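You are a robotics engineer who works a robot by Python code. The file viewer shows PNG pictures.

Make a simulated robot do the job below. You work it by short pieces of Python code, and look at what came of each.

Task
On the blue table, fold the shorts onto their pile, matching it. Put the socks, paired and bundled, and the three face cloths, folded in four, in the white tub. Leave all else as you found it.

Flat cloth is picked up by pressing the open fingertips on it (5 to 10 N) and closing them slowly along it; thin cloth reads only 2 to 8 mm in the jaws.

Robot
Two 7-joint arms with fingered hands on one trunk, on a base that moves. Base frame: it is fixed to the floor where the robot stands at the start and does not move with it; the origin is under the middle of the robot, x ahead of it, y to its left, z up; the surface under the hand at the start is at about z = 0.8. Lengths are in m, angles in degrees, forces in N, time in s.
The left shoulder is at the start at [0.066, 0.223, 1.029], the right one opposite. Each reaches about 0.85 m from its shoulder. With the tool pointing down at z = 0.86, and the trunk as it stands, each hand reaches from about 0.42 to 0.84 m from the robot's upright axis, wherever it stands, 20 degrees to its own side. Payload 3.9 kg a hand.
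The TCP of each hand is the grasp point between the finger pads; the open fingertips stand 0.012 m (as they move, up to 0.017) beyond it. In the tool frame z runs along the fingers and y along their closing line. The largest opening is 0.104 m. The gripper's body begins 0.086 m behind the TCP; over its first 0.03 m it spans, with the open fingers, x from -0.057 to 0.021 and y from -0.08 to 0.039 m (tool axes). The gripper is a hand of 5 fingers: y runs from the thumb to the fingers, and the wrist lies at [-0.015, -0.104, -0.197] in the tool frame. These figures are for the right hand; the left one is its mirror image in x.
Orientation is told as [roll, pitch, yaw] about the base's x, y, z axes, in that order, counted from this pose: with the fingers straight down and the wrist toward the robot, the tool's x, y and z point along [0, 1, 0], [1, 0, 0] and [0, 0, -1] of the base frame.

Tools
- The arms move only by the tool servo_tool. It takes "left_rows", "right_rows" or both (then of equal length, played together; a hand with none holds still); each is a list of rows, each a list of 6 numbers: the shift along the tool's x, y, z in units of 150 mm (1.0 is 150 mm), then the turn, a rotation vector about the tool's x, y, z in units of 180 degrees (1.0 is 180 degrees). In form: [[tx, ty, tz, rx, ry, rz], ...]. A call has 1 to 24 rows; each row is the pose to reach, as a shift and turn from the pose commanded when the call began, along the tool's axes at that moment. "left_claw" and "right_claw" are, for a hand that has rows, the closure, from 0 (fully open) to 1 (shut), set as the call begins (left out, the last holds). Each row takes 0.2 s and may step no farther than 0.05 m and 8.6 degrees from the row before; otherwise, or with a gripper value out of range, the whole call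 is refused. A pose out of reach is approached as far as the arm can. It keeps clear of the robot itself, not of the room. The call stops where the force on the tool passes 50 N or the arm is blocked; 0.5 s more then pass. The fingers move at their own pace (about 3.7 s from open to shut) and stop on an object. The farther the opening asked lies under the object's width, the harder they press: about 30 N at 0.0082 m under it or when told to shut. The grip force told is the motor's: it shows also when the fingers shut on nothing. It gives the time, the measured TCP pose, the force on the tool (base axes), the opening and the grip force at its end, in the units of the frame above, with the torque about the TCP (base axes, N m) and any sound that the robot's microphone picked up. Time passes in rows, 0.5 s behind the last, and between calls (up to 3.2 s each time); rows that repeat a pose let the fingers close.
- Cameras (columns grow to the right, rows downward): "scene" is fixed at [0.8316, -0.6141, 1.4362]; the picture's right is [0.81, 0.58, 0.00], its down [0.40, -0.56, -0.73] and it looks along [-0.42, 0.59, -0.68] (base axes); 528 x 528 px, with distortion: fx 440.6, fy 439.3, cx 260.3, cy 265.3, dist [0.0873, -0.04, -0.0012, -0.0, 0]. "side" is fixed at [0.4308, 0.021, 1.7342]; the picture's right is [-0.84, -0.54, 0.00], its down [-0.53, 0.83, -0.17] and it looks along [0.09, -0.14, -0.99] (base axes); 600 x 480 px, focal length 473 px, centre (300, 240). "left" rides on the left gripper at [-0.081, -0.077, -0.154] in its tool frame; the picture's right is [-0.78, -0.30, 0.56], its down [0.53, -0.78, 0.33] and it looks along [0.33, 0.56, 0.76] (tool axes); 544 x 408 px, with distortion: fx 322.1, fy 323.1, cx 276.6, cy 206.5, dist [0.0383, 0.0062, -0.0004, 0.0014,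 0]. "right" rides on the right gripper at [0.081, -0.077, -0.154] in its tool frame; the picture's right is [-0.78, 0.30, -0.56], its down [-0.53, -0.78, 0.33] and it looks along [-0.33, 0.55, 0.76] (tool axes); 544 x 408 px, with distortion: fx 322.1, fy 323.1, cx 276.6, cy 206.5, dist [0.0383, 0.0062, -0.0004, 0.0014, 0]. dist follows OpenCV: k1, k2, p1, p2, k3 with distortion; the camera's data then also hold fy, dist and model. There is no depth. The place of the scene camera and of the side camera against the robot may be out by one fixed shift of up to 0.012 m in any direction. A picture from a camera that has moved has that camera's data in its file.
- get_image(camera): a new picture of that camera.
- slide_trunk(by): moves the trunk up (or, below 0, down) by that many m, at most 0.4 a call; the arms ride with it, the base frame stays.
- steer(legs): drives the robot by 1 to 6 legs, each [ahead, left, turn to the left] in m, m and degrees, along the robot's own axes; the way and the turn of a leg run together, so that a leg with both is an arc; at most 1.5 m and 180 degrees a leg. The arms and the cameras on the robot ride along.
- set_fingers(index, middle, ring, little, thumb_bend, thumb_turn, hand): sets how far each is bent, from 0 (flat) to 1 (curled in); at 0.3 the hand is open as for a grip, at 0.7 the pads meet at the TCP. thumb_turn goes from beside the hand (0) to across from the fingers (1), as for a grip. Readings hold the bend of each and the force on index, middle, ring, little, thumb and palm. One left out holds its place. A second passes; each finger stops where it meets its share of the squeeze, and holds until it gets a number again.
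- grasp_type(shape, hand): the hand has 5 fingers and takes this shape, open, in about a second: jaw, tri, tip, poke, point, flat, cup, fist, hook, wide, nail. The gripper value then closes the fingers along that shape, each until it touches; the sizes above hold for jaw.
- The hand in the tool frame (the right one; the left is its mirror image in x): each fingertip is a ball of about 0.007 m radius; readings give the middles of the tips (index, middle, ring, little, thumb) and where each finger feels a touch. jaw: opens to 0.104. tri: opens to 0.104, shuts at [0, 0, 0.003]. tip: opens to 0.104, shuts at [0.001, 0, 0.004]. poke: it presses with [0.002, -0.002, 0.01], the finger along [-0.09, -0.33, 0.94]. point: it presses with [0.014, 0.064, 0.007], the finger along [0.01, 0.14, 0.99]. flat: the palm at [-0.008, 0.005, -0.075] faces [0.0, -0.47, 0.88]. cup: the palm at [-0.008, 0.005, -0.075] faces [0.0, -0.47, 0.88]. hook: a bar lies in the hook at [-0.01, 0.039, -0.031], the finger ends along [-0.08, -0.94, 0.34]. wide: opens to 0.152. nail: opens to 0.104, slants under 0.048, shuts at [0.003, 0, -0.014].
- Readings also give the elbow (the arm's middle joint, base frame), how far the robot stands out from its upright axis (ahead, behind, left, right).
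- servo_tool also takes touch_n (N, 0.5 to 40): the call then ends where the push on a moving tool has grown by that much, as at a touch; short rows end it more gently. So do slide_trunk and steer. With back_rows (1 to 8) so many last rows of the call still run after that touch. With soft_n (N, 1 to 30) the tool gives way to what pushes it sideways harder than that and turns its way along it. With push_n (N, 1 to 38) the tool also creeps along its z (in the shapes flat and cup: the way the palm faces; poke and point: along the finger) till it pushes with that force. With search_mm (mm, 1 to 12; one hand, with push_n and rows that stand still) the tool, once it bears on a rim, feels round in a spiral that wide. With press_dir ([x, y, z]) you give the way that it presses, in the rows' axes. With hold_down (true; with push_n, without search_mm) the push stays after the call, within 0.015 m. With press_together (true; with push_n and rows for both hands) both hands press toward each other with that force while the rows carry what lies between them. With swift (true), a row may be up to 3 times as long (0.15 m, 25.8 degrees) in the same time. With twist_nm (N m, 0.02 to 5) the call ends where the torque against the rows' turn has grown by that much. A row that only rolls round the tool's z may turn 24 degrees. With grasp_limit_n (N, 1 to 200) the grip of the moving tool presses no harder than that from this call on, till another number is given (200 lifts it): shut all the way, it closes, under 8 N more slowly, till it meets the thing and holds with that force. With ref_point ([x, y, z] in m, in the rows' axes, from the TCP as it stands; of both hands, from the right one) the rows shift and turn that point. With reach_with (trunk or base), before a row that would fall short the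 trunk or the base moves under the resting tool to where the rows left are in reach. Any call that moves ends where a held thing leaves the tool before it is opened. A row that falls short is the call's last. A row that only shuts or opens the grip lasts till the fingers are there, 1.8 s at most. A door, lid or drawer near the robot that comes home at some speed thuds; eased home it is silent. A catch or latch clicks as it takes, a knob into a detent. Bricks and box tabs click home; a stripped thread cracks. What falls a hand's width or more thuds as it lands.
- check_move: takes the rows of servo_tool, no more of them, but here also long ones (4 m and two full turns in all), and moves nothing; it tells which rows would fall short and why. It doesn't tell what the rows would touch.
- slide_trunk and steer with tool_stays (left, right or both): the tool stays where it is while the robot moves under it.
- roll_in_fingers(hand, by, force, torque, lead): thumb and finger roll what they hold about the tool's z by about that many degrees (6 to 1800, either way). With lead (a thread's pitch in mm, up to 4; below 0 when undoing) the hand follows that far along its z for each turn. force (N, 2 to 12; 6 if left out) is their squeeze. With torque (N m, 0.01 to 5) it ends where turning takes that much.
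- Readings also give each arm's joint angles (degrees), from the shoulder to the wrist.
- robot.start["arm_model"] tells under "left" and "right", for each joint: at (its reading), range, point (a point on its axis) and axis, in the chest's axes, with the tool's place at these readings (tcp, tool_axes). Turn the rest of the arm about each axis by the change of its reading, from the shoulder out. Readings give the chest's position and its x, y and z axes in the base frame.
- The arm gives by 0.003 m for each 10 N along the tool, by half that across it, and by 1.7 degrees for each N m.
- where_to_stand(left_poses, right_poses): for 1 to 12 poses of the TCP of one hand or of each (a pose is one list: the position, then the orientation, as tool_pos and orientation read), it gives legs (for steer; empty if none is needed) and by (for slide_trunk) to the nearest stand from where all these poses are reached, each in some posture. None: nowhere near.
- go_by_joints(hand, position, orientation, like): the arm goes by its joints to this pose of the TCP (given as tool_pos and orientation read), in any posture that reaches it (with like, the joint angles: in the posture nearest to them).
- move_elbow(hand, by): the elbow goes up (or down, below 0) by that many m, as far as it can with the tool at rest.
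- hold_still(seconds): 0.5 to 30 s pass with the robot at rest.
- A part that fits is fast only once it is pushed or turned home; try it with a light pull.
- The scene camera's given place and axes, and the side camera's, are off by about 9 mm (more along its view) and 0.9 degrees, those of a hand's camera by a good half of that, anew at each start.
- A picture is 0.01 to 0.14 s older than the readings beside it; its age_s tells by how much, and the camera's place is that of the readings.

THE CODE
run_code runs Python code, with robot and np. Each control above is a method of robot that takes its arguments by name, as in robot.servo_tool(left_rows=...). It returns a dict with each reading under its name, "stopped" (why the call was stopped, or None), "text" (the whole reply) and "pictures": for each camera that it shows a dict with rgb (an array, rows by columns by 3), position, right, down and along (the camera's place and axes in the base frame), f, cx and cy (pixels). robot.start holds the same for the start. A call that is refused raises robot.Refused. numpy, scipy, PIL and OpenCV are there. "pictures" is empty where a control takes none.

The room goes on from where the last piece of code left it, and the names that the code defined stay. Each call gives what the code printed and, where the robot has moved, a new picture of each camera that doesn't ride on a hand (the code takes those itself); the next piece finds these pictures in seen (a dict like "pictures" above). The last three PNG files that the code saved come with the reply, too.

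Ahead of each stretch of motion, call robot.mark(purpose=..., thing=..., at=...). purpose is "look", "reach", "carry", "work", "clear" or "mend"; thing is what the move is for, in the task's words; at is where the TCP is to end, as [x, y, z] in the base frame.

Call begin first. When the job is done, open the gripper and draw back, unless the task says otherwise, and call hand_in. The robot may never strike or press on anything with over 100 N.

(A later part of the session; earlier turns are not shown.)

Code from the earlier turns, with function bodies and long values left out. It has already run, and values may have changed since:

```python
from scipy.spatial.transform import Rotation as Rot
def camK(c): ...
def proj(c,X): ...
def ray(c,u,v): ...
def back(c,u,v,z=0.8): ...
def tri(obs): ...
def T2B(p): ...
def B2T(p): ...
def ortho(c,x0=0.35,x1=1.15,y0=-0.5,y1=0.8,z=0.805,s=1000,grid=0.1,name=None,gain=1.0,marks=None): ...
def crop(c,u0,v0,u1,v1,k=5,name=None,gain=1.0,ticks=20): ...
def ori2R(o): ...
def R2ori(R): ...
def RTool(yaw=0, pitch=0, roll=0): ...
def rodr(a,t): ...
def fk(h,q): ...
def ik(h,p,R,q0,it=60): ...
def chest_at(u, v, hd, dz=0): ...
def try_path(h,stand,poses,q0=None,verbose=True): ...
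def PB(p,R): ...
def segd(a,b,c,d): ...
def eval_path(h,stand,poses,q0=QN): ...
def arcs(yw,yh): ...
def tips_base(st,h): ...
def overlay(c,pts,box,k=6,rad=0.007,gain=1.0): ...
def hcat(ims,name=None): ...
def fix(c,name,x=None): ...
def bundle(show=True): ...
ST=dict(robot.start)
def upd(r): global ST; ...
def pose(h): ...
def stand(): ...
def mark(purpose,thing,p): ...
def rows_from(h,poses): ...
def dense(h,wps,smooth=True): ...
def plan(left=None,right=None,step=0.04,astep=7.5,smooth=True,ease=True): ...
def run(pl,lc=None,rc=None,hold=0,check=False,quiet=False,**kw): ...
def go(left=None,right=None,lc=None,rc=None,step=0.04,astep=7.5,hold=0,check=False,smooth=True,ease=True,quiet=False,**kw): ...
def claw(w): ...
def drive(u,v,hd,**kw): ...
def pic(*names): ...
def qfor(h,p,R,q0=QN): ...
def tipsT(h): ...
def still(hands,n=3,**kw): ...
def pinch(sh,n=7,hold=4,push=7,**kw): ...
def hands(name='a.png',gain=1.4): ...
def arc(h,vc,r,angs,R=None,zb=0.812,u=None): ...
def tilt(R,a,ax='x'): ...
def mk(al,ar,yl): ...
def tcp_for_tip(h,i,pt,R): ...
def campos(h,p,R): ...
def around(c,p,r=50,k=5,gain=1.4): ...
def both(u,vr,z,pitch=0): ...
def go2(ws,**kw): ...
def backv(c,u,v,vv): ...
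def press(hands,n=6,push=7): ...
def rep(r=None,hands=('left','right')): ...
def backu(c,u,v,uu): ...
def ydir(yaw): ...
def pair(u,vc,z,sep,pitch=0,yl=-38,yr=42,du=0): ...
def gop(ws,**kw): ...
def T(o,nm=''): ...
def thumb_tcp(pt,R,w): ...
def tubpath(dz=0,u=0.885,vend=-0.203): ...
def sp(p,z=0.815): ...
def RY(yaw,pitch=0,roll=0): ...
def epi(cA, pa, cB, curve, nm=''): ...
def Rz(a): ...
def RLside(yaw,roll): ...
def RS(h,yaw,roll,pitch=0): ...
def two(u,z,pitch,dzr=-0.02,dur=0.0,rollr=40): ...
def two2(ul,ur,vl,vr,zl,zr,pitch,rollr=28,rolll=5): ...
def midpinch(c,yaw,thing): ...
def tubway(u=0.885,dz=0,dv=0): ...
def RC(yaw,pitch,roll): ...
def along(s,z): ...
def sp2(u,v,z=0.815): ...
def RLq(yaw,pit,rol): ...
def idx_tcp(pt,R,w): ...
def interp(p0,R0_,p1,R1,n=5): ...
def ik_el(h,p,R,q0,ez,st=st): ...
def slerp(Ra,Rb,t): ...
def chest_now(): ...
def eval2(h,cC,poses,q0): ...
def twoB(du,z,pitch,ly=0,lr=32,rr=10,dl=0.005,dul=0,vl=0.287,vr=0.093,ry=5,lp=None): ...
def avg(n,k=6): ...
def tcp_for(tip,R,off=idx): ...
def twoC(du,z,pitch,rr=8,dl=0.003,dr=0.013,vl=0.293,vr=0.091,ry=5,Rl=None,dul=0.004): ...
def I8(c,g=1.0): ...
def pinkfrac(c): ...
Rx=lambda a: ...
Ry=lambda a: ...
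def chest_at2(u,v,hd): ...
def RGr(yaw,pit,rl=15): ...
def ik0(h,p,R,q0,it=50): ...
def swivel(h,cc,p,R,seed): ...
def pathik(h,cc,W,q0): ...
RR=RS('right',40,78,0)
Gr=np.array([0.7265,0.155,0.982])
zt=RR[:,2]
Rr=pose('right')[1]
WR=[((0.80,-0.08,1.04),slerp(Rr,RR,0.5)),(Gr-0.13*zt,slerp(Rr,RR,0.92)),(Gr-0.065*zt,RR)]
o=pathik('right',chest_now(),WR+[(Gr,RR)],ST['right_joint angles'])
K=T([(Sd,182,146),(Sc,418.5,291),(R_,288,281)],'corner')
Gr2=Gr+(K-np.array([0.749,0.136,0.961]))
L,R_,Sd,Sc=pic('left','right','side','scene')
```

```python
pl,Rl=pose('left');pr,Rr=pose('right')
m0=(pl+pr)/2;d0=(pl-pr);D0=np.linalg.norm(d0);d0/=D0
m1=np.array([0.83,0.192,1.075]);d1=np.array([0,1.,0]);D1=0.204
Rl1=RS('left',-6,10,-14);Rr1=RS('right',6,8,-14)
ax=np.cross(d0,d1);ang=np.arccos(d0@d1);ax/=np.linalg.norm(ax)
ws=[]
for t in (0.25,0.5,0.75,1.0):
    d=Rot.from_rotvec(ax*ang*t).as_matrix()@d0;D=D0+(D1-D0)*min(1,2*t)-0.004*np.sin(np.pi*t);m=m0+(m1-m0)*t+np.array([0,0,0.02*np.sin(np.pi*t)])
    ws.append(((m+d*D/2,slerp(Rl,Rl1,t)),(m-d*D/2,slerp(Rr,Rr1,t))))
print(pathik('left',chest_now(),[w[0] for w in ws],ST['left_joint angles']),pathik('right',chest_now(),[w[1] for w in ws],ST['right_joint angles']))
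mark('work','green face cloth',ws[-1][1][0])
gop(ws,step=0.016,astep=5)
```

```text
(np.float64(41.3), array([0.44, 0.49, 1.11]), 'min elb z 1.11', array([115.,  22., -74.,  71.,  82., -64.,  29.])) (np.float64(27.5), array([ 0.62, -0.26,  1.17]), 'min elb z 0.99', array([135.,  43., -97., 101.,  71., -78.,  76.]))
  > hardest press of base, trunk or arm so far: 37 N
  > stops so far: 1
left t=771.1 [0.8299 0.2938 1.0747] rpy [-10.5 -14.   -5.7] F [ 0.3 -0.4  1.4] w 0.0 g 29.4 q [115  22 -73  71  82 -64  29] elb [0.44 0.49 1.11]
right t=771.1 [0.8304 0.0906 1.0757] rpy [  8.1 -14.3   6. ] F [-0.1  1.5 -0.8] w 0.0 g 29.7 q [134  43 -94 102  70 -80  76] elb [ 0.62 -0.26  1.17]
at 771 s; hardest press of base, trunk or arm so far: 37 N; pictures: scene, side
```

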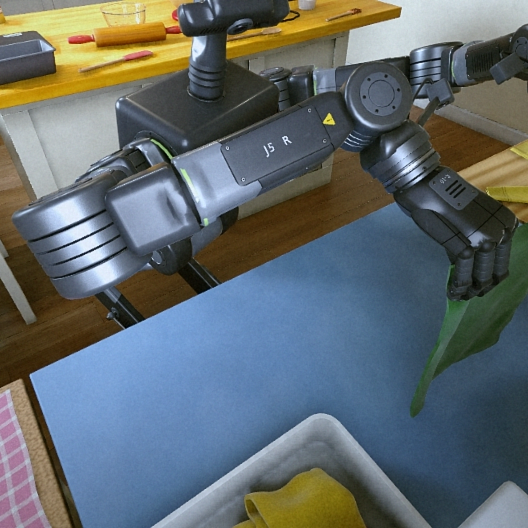

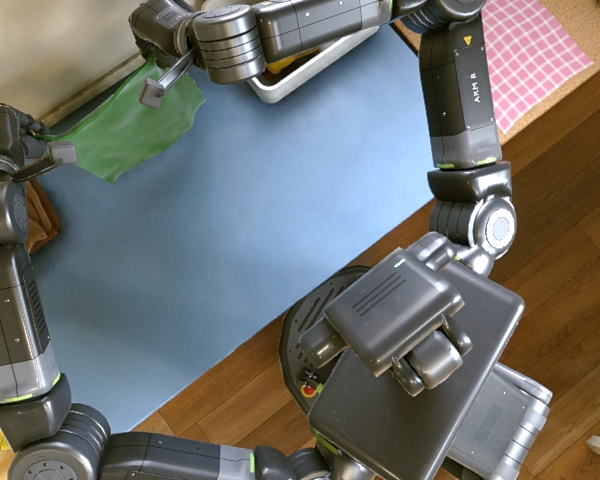

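```python
L,R_,Sd,Sc=pic('left','right','side','scene')
hcat([I8(L,1.3),I8(R_,1.3)],'o1.png')
hcat([around(Sc,(0.83,0.19,0.95),130,3),around(Sd,(0.83,0.19,0.95),110,3)],'o2.png')
```

```text
at 772 s; hardest press of base, trunk or arm so far: 37 N; pictures: o1.png, o2.png
```

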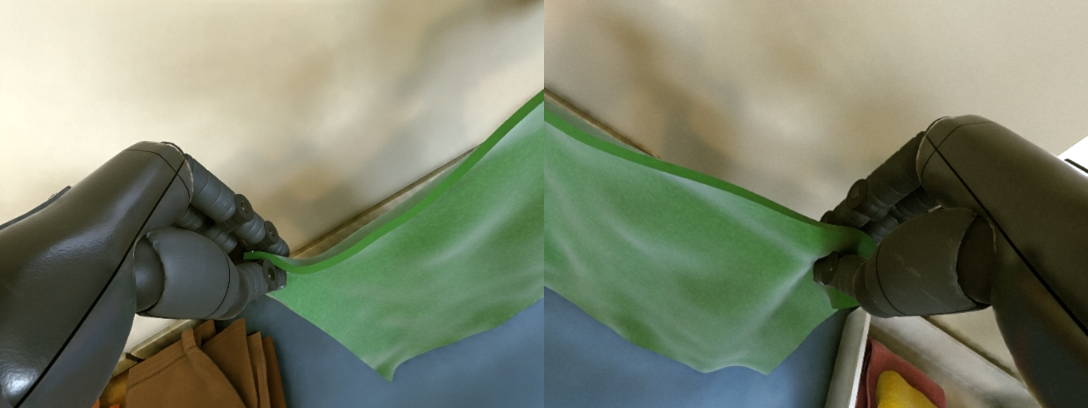

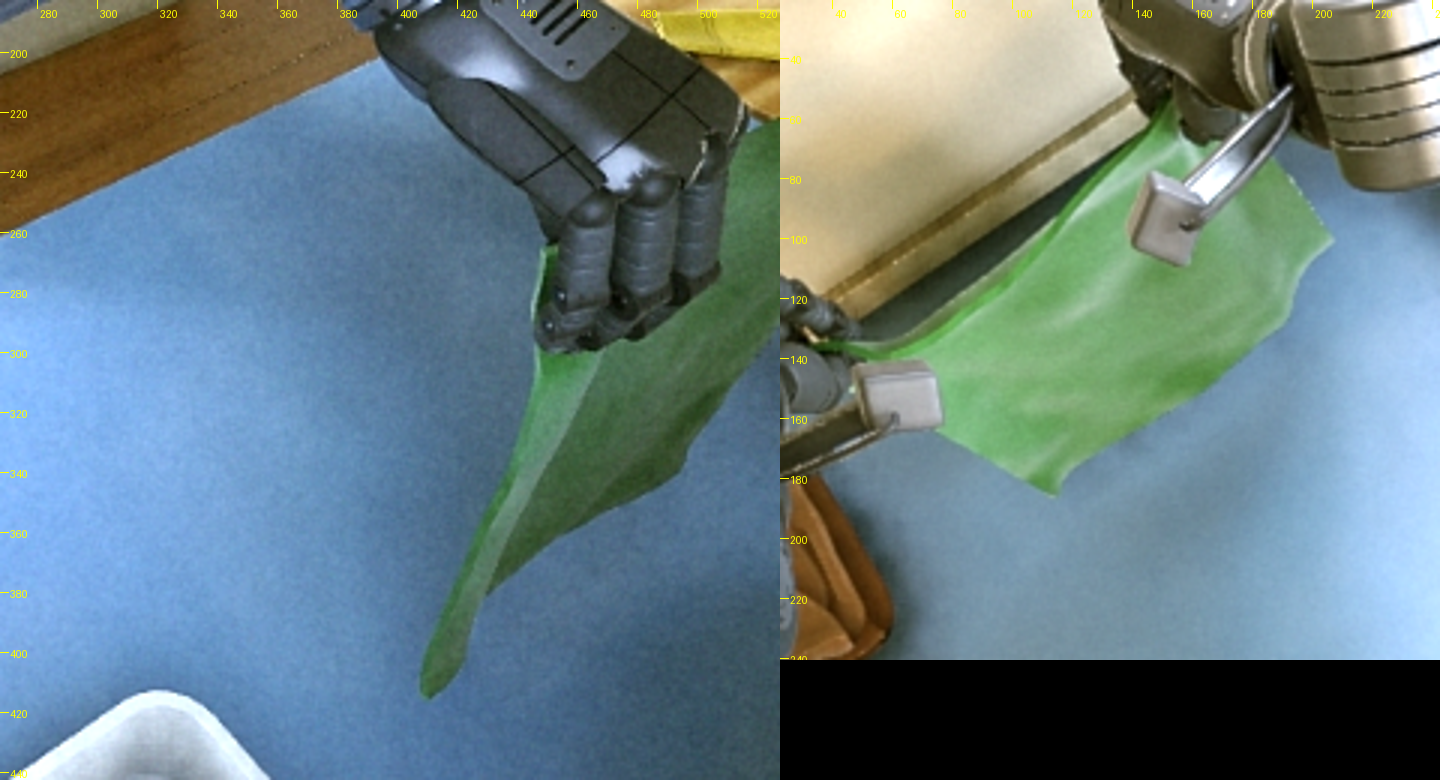

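```python
L,R_,Sd,Sc=pic('left','right','side','scene')
hcat([crop(L,350,330,440,400,5,gain=1.4),crop(R_,170,330,260,400,5,gain=1.4),crop(Sd,95,160,140,200,8,gain=1.2),crop(Sd,180,80,225,125,8,gain=1.2)],'o1.png')
hcat([crop(Sc,395,320,510,430,6,gain=2),crop(L,230,230,330,310,6,gain=1.3)],'o2.png')
```

```text
at 772 s; hardest press of base, trunk or arm so far: 37 N; pictures: o1.png, o2.png
```

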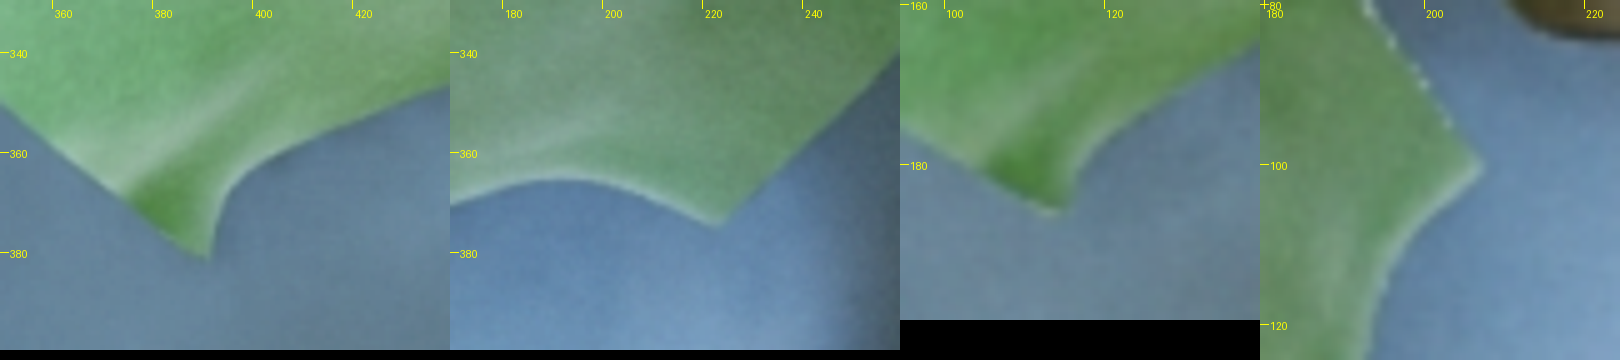

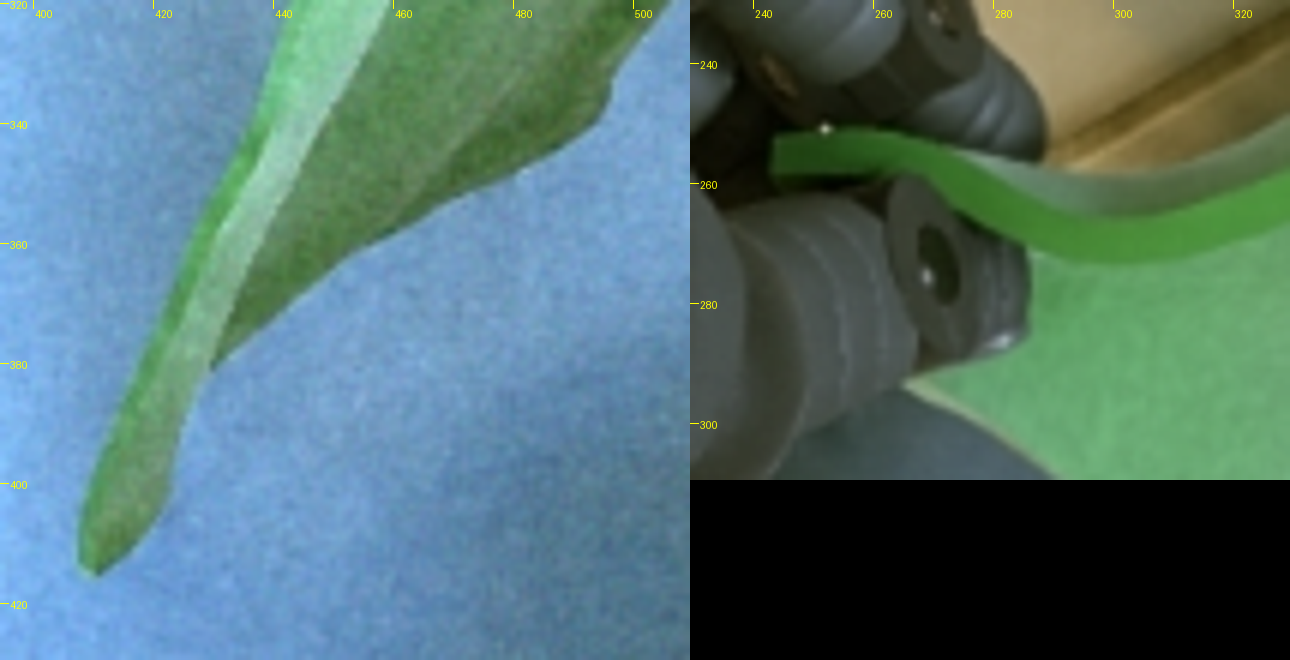

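```python
bl=T([(L,391,381),(Sd,115,186),(Sc,495,340)],'bottom left')
br=T([(R_,223,375),(Sd,207,100.5),(Sc,410,415)],'bottom right')
print(pose('left')[0]-bl,pose('right')[0]-br,np.linalg.norm(bl-br))
print(np.round(tipsT('left'),3),np.round(tipsT('right'),3))
```

```text
bottom left [0.829 0.287 0.816] [[-3.2, -2.7], [1.4, 0.6], [-0.6, -0.4]]
bottom right [0.849 0.039 0.853] [[-1.6, -2.6], [0.7, -0.6], [-1.2, -0.5]]
[0.00135934 0.00721374 0.25909376] [-0.01809963  0.05151942  0.22235887] 0.2510811055297682
[[0.837 0.286 1.072]
 [0.836 0.305 1.068]
 [0.834 0.32  1.07 ]
 [0.835 0.338 1.08 ]
 [0.827 0.295 1.071]] [[0.835 0.099 1.073]
 [0.836 0.08  1.068]
 [0.834 0.063 1.072]
 [0.835 0.046 1.082]
 [0.826 0.089 1.071]]
at 772 s; hardest press of base, trunk or arm so far: 37 N; pictures: none, as the robot has not moved
```

```python
def twoG(u,z,pitch,ang=0.0,vl=0.305,vr=0.104,Ll=0.036,Lr=0.008,rl=4,rr=14):
    # ang: angle of the cloth's upward tangent from the vertical, + toward far
    t=np.array([np.sin(np.radians(ang)),0,np.cos(np.radians(ang))])
    return (np.array([u,vl,z])+Ll*t,RS('left',-6,rl,pitch)),(np.array([u,vr,z])+Lr*t,RS('right',8,rr,pitch))
ws1=[twoG(0.855,1.05,-14,rl=7,rr=10),twoG(0.866,1.036,-14)]
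ws2=[twoG(0.857,1.02,-14),twoG(0.835,1.009,-13),twoG(0.808,1.001,-12),twoG(0.776,0.975,-10,ang=-3)]
ws3=[twoG(0.737,0.936,-7,ang=-4),twoG(0.708,0.904,-5,ang=-3)]
wa=ws1+ws2+ws3
print(pathik('left',chest_now(),[w[0] for w in wa],ST['left_joint angles']),pathik('right',chest_now(),[w[1] for w in wa],ST['right_joint angles']))
mark('work','green face cloth',ws3[-1][1][0])
gop(ws1,step=0.01,astep=3,hold=2)
L,R_,Sd,Sc=pic('left','right','side','scene')
hcat([I8(L,1.3),I8(R_,1.3),around(Sc,(0.85,0.19,0.9),100,3)],'o1.png')
```

```text
(np.float64(37.0), array([0.38, 0.56, 1.07]), 'min elb z 1.07', array([108.,  39., -81., 107.,  72., -68.,  47.])) (np.float64(13.4), array([ 0.63, -0.27,  1.11]), 'min elb z 1.11', array([121.,  48., -99., 131.,  60., -78., 103.]))
  > hardest press of base, trunk or arm so far: 37 N
  > stops so far: 1
left t=774.4 [0.8659 0.305  1.0722] rpy [ -3.7 -14.1  -6.3] F [ 0.5 -0.9  1.5] w 0.0 g 30.4 q [116  16 -75  60  78 -64  22] elb [0.46 0.46 1.12]
right t=774.4 [0.8655 0.1032 1.0429] rpy [ 13.7 -13.8   8.1] F [ 0.1  1.5 -1. ] w 0.0 g 30.2 q [128  44 -95  98  68 -69  74] elb [ 0.63 -0.26  1.14]
at 775 s; hardest press of base, trunk or arm so far: 37 N; pictures: scene, side, o1.png
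```

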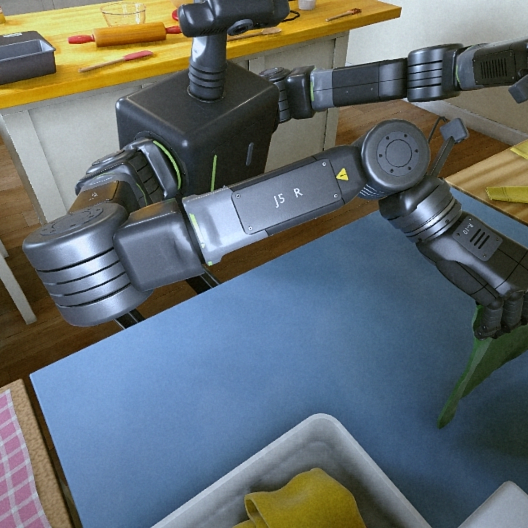

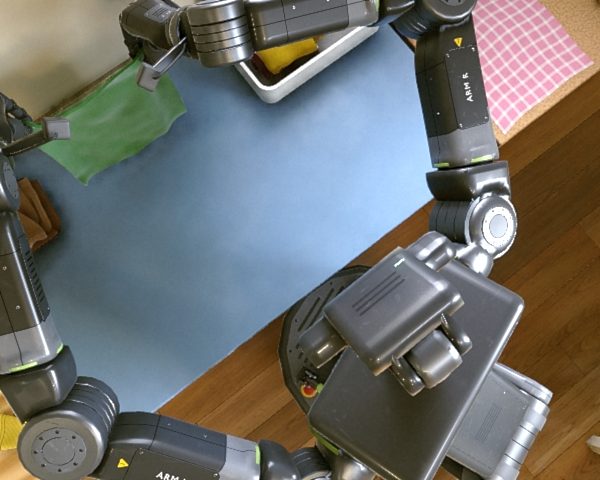

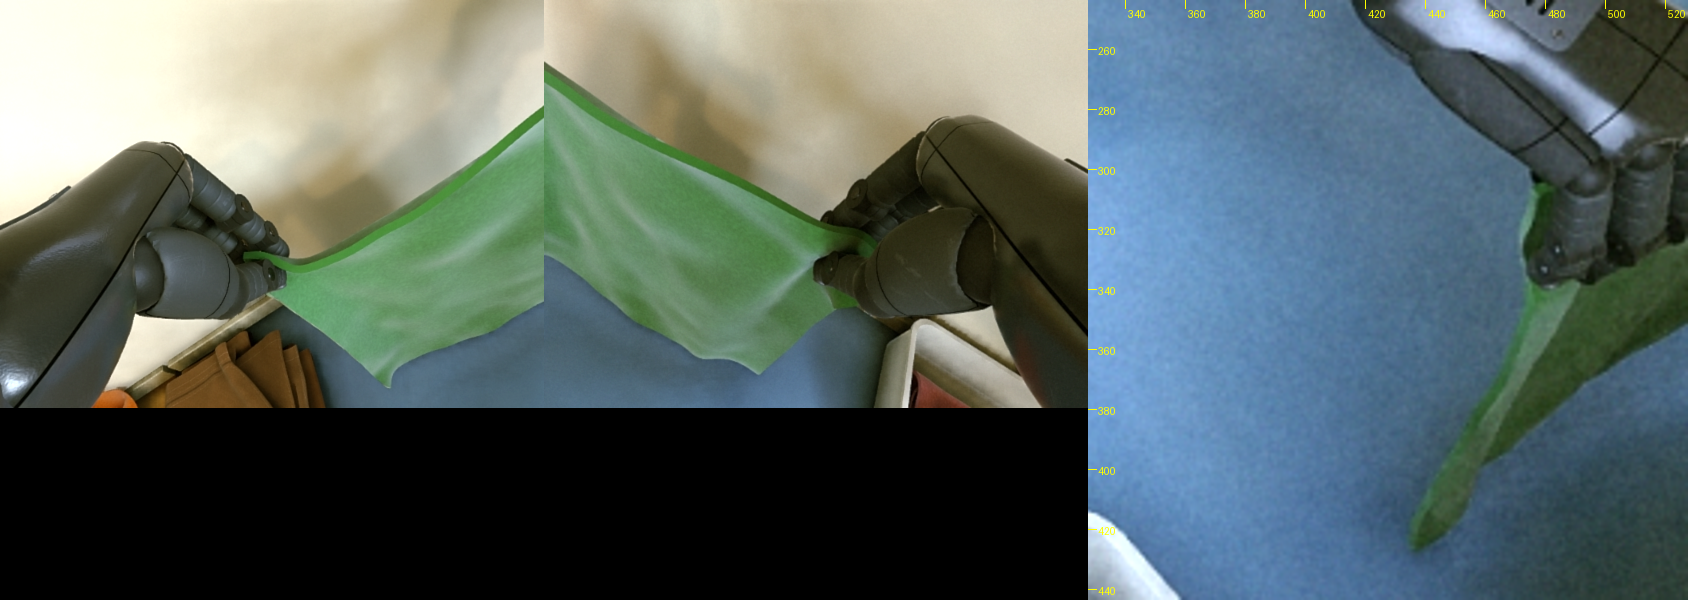

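```python
bl=T([(L,389,387),(Sd,86,185)],'bottom left')
br=T([(R_,215,374),(Sd,187,110),(Sc,437,427)],'bottom right')
print(bl,br)
if abs(bl[2]-br[2])<0.01 and 0.808<min(bl[2],br[2])<0.826:
    gop(ws2,step=0.012,astep=3)
    L,R_,Sd,Sc=pic('left','right','side','scene')
    hcat([I8(L,1.3),I8(R_,1.3),around(Sc,(0.83,0.19,0.85),100,4)],'o1.png')
```

```text
bottom left [0.849 0.324 0.851] [[-2.1, 0.5], [1.1, -0.4]]
bottom right [0.876 0.079 0.817] [[-1.3, 1.3], [0.2, -0.6], [0.7, 0.2]]
[0.84912838 0.32420653 0.85145142] [0.87626623 0.07943487 0.81700043]
at 775 s; hardest press of base, trunk or arm so far: 37 N; pictures: none, as the robot has not moved
```

```python
L,R_,Sd,Sc=avg('left',2),avg('right',2),avg('side',2),avg('scene',3)
def gmask(c):
    a=c['rgb'].astype(float);return (a[...,1]>a[...,2]*1.12)&(a[...,1]>a[...,0]*1.12)
def lowedge(c,x0,x1,st=2):
    m=gmask(c);o=[]
    for x in range(x0,x1,st):
        ys=np.where(m[:,x])[0]
        if len(ys):o.append((x,ys.max()+0.5))
    return o
eL=lowedge(L,388,543,4);eR=lowedge(R_,0,216,4);eSd=lowedge(Sd,86,188,3);eSc=lowedge(Sc,462,528,8)
for px in eSc:
    epi(Sc,px,L,eL,'L'+str(px));epi(Sc,px,Sd,eSd,'   S')
T([(L,*max(eL,key=lambda a:a[1])),(Sd,*max(eSd,key=lambda a:a[1]))],'bl')
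```

```text
L(462, np.float64(397.5)) [0.865 0.159 0.804] err 4.6 [540.  303.5]
   S [0.866 0.151 0.813] err 0.0 [162.  134.1]
L(470, np.float64(391.5)) [0.865 0.175 0.807] err 0.0 [526. 312.]
   S [0.866 0.17  0.813] err 0.0 [154.2 139.2]
L(478, np.float64(384.5)) [0.864 0.197 0.805] err 0.0 [505.2 324.6]
   S [0.865 0.193 0.81 ] err 0.0 [145.8 146.6]
L(486, np.float64(377.5)) [0.863 0.218 0.806] err 0.0 [486.  334.5]
   S [0.864 0.215 0.809] err 0.0 [137.2 153.4]
L(494, np.float64(445.5)) [0.921 0.249 0.633] err 0.0 [456.  344.5]
   S [0.926 0.21  0.69 ] err 0.0 [141.2 150.3]
L(502, np.float64(449.5)) [0.932 0.27  0.61 ] err 0.0 [442.2 349. ]
   S [0.936 0.227 0.672] err 0.0 [135.  154.1]
L(510, np.float64(452.5)) [0.942 0.292 0.589] err 0.0 [429.6 352.7]
   S [0.946 0.242 0.659] err 0.0 [129.2 156.7]
L(518, np.float64(454.5)) [0.952 0.315 0.568] err 0.0 [417.2 357.2]
   S [0.955 0.26  0.645] err 0.0 [122.9 160.2]
L(526, np.float64(456.5)) [0.961 0.342 0.544] err 0.0 [405.2 362.2]
   S [0.958 0.397 0.468] err 1.0 [104.4 210.8]
bl [ 0.399 -0.023  2.249] [[-10388.0, -10386.5], [-10107.0, -10444.5]]
at 776 s; hardest press of base, trunk or arm so far: 37 N; pictures: none, as the robot has not moved
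```

```python
ws2=[twoG(0.857,1.024,-14,Ll=0.037),twoG(0.835,1.012,-13,Ll=0.037),twoG(0.808,1.002,-12,Ll=0.037),twoG(0.776,0.975,-10,ang=-3,Ll=0.037)]
gop(ws2,step=0.012,astep=3)
L,R_,Sd,Sc=pic('left','right','side','scene')
hcat([I8(L,1.3),I8(R_,1.3),around(Sc,(0.83,0.19,0.85),100,4)],'o1.png')
```

```text
> hardest press of base, trunk or arm so far: 37 N
  > stops so far: 1
left t=778.5 [0.7737 0.3051 1.0127] rpy [-4.  -9.9 -5.9] F [0.3 0.1 0.8] w 0.0 g 29.4 q [112  31 -77  90  75 -68  38] elb [0.41 0.52 1.09]
right t=778.5 [0.7751 0.1049 0.9837] rpy [14.3 -9.9  7.9] F [ 0.2  0.8 -0.2] w 0.0 g 29.7 q [126  48 -97 118  65 -74  90] elb [ 0.62 -0.28  1.13]
at 779 s; hardest press of base, trunk or arm so far: 37 N; pictures: scene, side, o1.png
```

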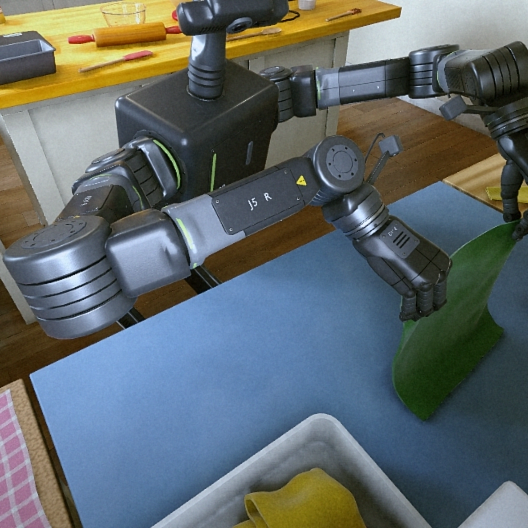

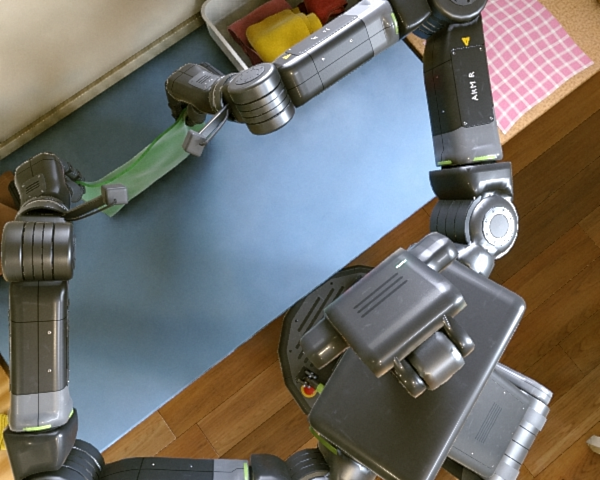

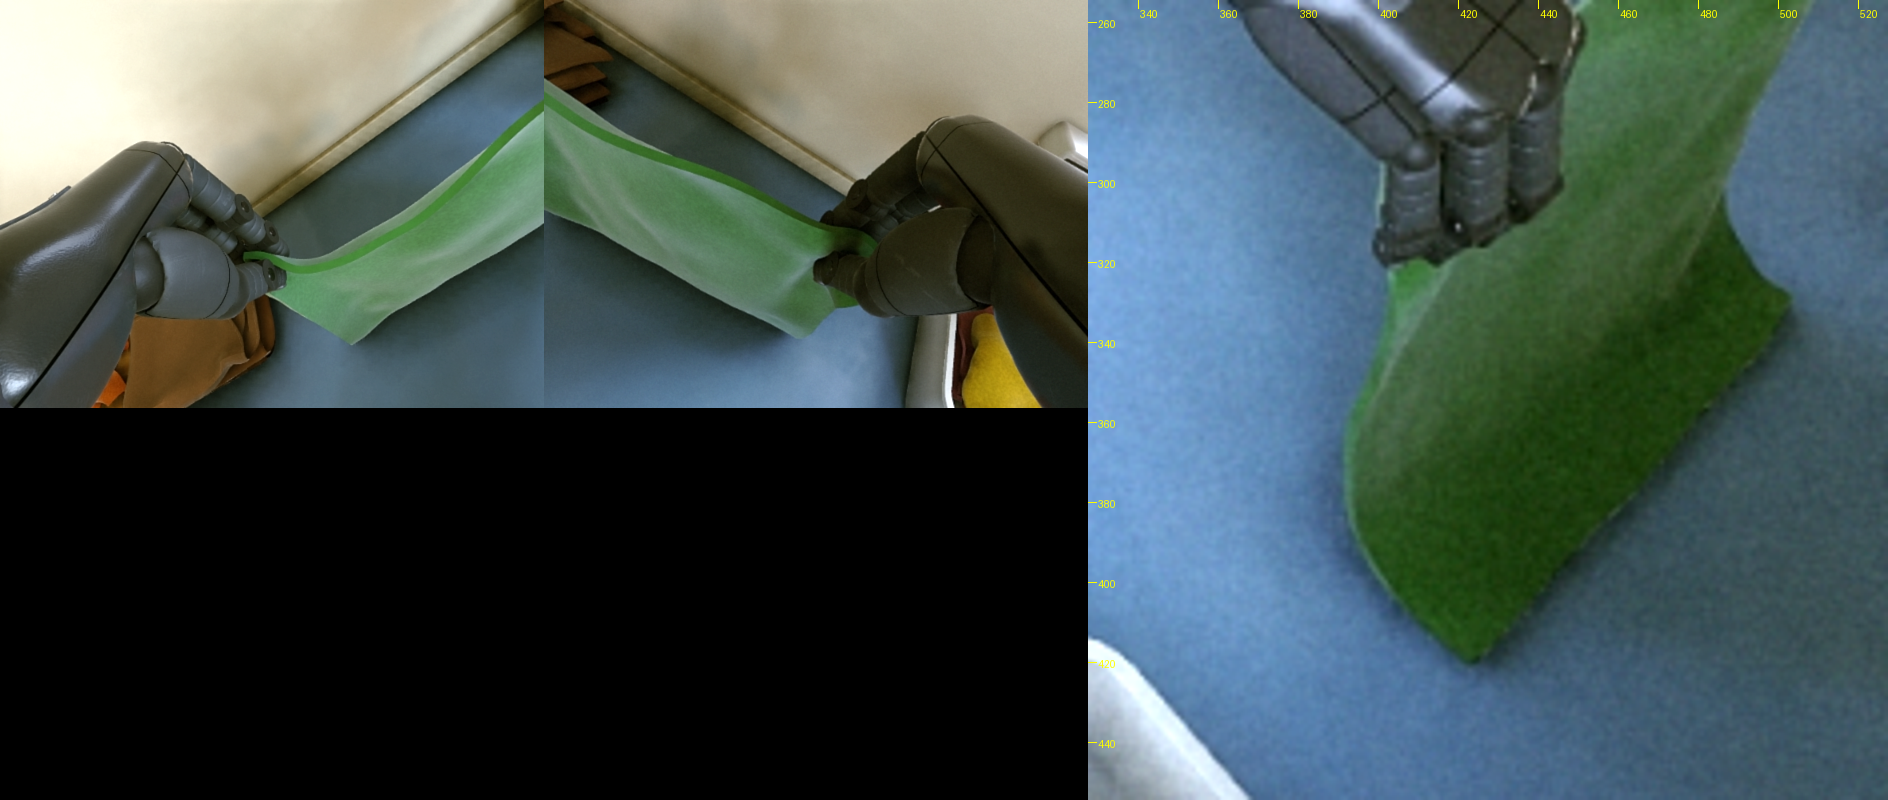

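```python
fr=B2T(back(Sc,423.5,419.5,0.805));fl=B2T(back(Sc,503,328,0.805));print(fr,fl,np.linalg.norm(fr-fl))
# side edges: assume they stay in planes of constant v
def onv(c,px,v):
    a=B2T(back(c,px[0],px[1],0.8));b=B2T(back(c,px[0],px[1],1.0));t=(v-a[1])/(b[1]-a[1]);return a+t*(b-a)
er=[onv(Sc,p_,fr[1]) for p_ in [(423.5,419.5),(408,407),(398,394),(392.5,380),(392,364),(398,346),(402,325)]]
el=[onv(Sc,p_,fl[1]) for p_ in [(503,328),(494,321),(488,311),(487,300),(492,283),(500,265),(509,247)]]
print(np.round(er,3));print(np.round(el,3))
for e_,h in ((er,'right'),(el,'left')):
    e_=np.array(e_);p_=pose(h)[0];s=np.linalg.norm(np.diff(e_,axis=0),axis=1).sum()+np.linalg.norm((p_-e_[-1])[[0,2]]);print(h,s)
```

```text
[0.85453362 0.0796368  0.805     ] [0.81918764 0.33149772 0.805     ] 0.25432903939511237
[[0.855 0.08  0.805]
 [0.827 0.08  0.8  ]
 [0.805 0.08  0.808]
 [0.789 0.08  0.826]
 [0.78  0.08  0.859]
 [0.78  0.08  0.904]
 [0.776 0.08  0.948]]
[[0.819 0.331 0.805]
 [0.801 0.331 0.807]
 [0.785 0.331 0.819]
 [0.775 0.331 0.839]
 [0.77  0.331 0.878]
 [0.768 0.331 0.919]
 [0.768 0.331 0.959]]
right 0.23435197199769872
left 0.23511473890547804
at 779 s; hardest press of base, trunk or arm so far: 37 N; pictures: none, as the robot has not moved
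```

```python
M=(fr+fl)/2;M[2]=0;ev=(fl-fr)/np.linalg.norm(fl-fr);eu=np.array([ev[1],-ev[0],0]);th=np.degrees(np.arctan2(eu[1],eu[0]));print(M,th)
def twoH(u,z,pitch,dl=(0,0),dr=(0,0),rl=8,rr=10,pl=None,yl=-5,yr=6):
    return (M+eu*(u+dl[0])+ev*0.104+np.array([0,0,z+dl[1]]),RS('left',th+yl,rl,pitch if pl is None else pl)),(M+eu*(u+dr[0])-ev*0.098+np.array([0,0,z+dr[1]]),RS('right',th+yr,rr,pitch))
ws3=[twoH(-0.085,0.976,-9,dl=(0.004,0.004),rl=6,rr=12),twoH(-0.112,0.951,-7),twoH(-0.14,0.921,-5)]
ws4=[twoH(-0.108,0.921,4),twoH(-0.067,0.887,16),twoH(-0.045,0.848,24)]
wa=ws3+ws4
print(pathik('left',chest_now(),[w[0] for w in wa],ST['left_joint angles']),pathik('right',chest_now(),[w[1] for w in wa],ST['right_joint angles']))
gop(ws3,step=0.013,astep=3)
L,R_,Sd,Sc=pic('left','right','side','scene')
hcat([I8(L,1.3),I8(R_,1.3),around(Sc,(0.79,0.19,0.83),100,4)],'o1.png')
```

```text
[0.83686063 0.20556726 0.        ] 7.988674821514933
(np.float64(29.4), array([0.48, 0.46, 1.04]), 'min elb z 1.04', array([103.,  14., -86.,  60.,  88., -80.,  33.])) (np.float64(15.8), array([ 0.66, -0.22,  1.08]), 'min elb z 1.08', array([ 112.,   38., -101.,   85.,   93.,  -72.,   58.]))
  > hardest press of base, trunk or arm so far: 37 N
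  > stops so far: 1
left t=781.3 [0.6834 0.2889 0.9206] rpy [-8.  -4.8  3.1] F [ 0.2 -0.2  1.1] w 0.0 g 29.7 q [107  40 -83 115  66 -70  65] elb [0.37 0.56 1.06]
right t=781.3 [0.712  0.0889 0.9211] rpy [ 9.9 -5.  14.1] F [ 0.2  1.1 -0.6] w 0.0 g 30.2 q [122  51 -98 130  64 -76  92] elb [ 0.62 -0.29  1.11]
at 782 s; hardest press of base, trunk or arm so far: 37 N; pictures: scene, side, o1.png
```

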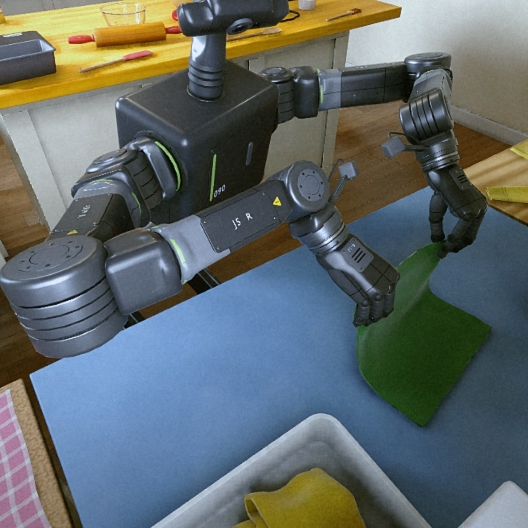

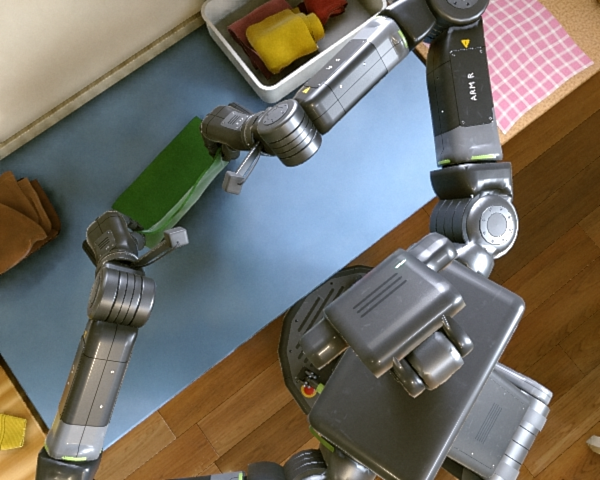

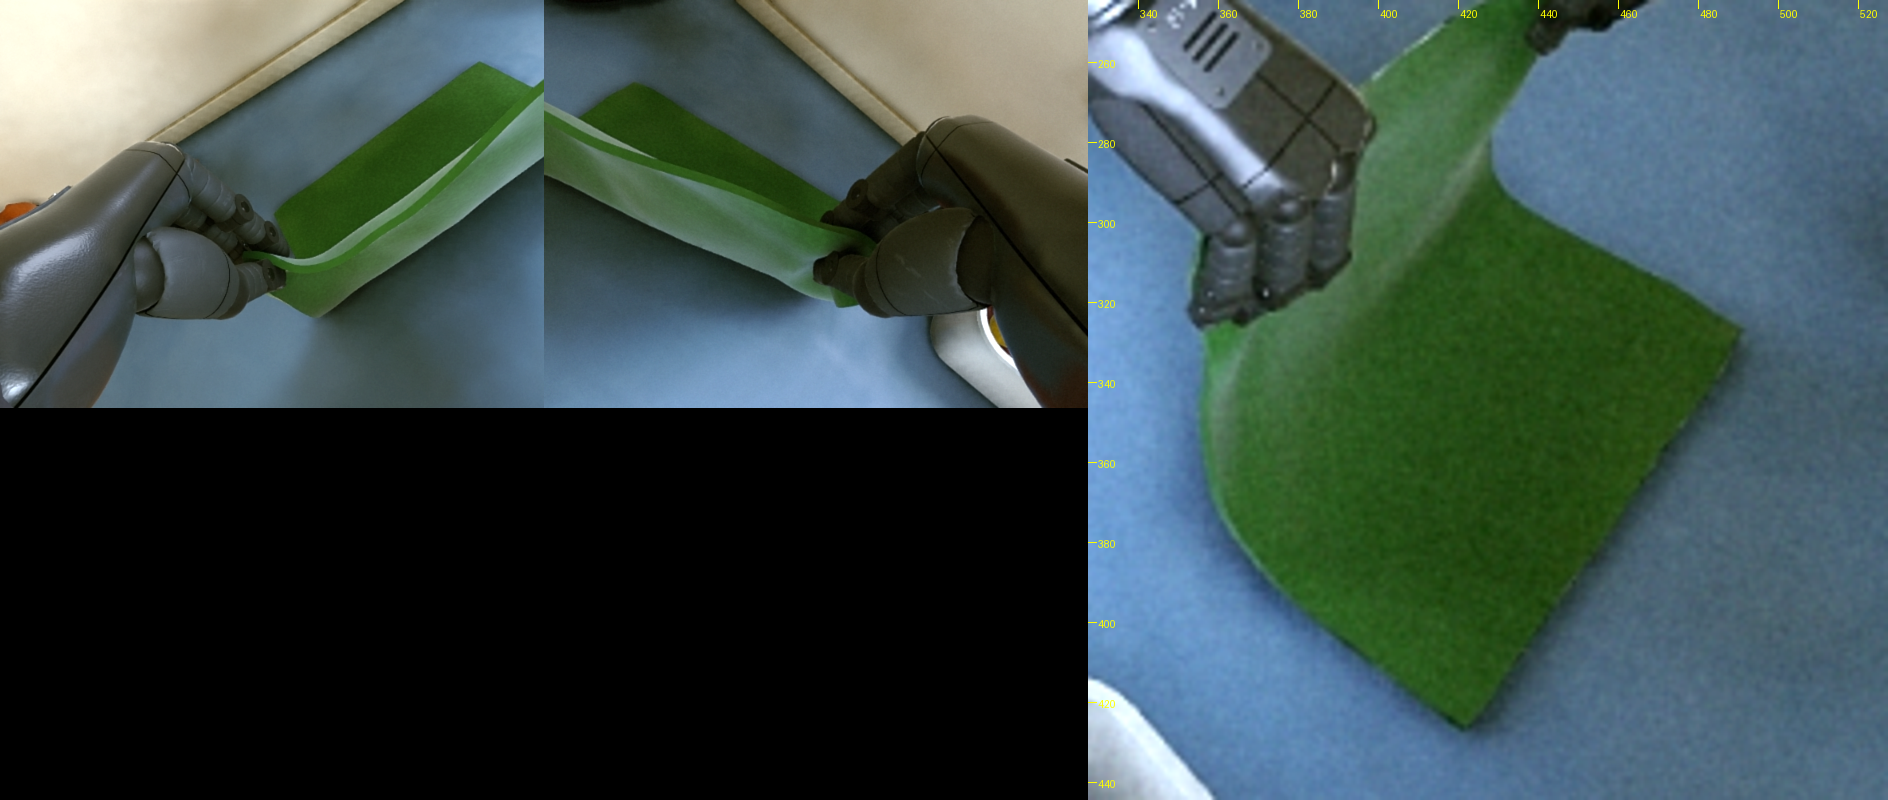

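```python
fr=B2T(back(Sc,422,427,0.805));fl=B2T(back(Sc,491,326.5,0.805));print(fr,fl,np.linalg.norm(fr-fl))
T([(Sc,422,427),(L,479,62)],'fr');T([(Sc,491,326.5),(R_,93,82)],'fl')
M=(fr+fl)/2;M[2]=0;ev=(fl-fr)/np.linalg.norm(fl-fr);eu=np.array([ev[1],-ev[0],0]);th=np.degrees(np.arctan2(eu[1],eu[0]));print(M,th)
toF=lambda p:np.array([(p-M)@eu,(p-M)@ev,p[2]])
for h in ('left','right'):print(h,np.round(toF(pose(h)[0]),3))
print([np.round(toF(B2T(back(Sc,a,b,0.805))),3).tolist() for a,b in [(474,315),(452,304),(436,296),(400,412),(380,397)]])
def onplane(c,px,vv):
    a=toF(B2T(back(c,px[0],px[1],0.8)));b=toF(B2T(back(c,px[0],px[1],1.0)));t=(vv-a[1])/(b[1]-a[1]);return a+t*(b-a)
for pts,vv,h in (([(422,427),(400,412),(380,397),(365,380),(357,362),(355,343),(356,328)],-0.128,'right'),([(491,326.5),(452,304),(436,296),(429,288),(428,277),(439,259)],0.128,'left')):
    e_=np.array([onplane(Sc,p_,vv) for p_ in pts]);print(np.round(e_[:,[0,2]],3).tolist());p_=toF(pose(h)[0])
    print(h,np.linalg.norm(np.diff(e_,axis=0),axis=1).sum()+np.linalg.norm((p_-e_[-1])[[0,2]]))
```

```text
[0.86096212 0.06842257 0.805     ] [0.80539492 0.3177018  0.805     ] 0.25539743873173115
fr [0.861 0.07  0.803] [[0.4, 0.0], [0.6, 0.1]]
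fl [0.806 0.316 0.806] [[-0.0, 0.0], [-0.0, -0.1]]
[0.83317852 0.19306219 0.        ] 12.566435892247714
left [-0.125  0.126  0.921]
right [-0.141 -0.075  0.921]
[[-0.033, 0.134, 0.805], [-0.073, 0.134, 0.805], [-0.104, 0.133, 0.805], [-0.035, -0.128, 0.805], [-0.07, -0.126, 0.805]]
[[0.0, 0.805], [-0.035, 0.805], [-0.07, 0.808], [-0.099, 0.824], [-0.119, 0.853], [-0.129, 0.892], [-0.132, 0.925]]
right 0.2219500871852577
[[-0.0, 0.805], [-0.072, 0.81], [-0.103, 0.81], [-0.12, 0.82], [-0.128, 0.844], [-0.121, 0.894]]
left 0.22576732781772152
at 782 s; hardest press of base, trunk or arm so far: 37 N; pictures: none, as the robot has not moved
```

```python
def twoH(u,z,pitch,dl=(0,0),dr=(0,0),rl=8,rr=10,dv=0,yl=-5,yr=4):
    return (M+eu*(u+dl[0])+ev*(0.107+dv)+np.array([0,0,z+dl[1]]),RS('left',th+yl,rl,pitch)),(M+eu*(u+dr[0])+ev*(-0.095+dv)+np.array([0,0,z+dr[1]]),RS('right',th+yr,rr,pitch))
ws4=[twoH(-0.108,0.917,4,dv=0.008,dl=(0.004,0)),twoH(-0.069,0.885,16),twoH(-0.047,0.849,24)]
print(pathik('left',chest_now(),[w[0] for w in ws4],ST['left_joint angles']),pathik('right',chest_now(),[w[1] for w in ws4],ST['right_joint angles']))
mark('work','green face cloth',ws4[-1][1][0])
gop(ws4,step=0.012,astep=3.5)
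L,R_,Sd,Sc=avg('left',2),avg('right',2),avg('side',2),avg('scene',3)
hcat([I8(L,1.4),I8(R_,1.4),around(Sc,(0.79,0.19,0.83),100,4,gain=1.8)],'o1.png')
ortho(Sd,0.62,0.92,0.0,0.38,z=0.81,s=2500,grid=0.05,gain=1.3,name='o2.png')
```

```text
(np.float64(34.1), array([0.47, 0.46, 1.04]), 'min elb z 1.04', array([103.,  16., -86.,  67.,  87., -80.,  43.])) (np.float64(20.1), array([ 0.66, -0.23,  1.08]), 'min elb z 1.08', array([ 112.,   40., -100.,   85.,   94.,  -72.,   54.]))
  > hardest press of base, trunk or arm so far: 37 N
  > stops so far: 1
left t=784.7 [0.7648 0.2874 0.8495] rpy [-7.9 23.5  7.3] F [ 0.7 -0.9  1.4] w 0.0 g 30.4 q [103  17 -86  68  86 -80  43] elb [0.47 0.47 1.04]
right t=784.7 [0.8084 0.0901 0.8485] rpy [ 9.9 23.8 16.6] F [-0.1  1.7 -1. ] w 0.0 g 29.5 q [ 112   40 -100   86   93  -73   55] elb [ 0.66 -0.23  1.08]
at 785 s; hardest press of base, trunk or arm so far: 37 N; pictures: scene, side, o1.png, o2.png
```

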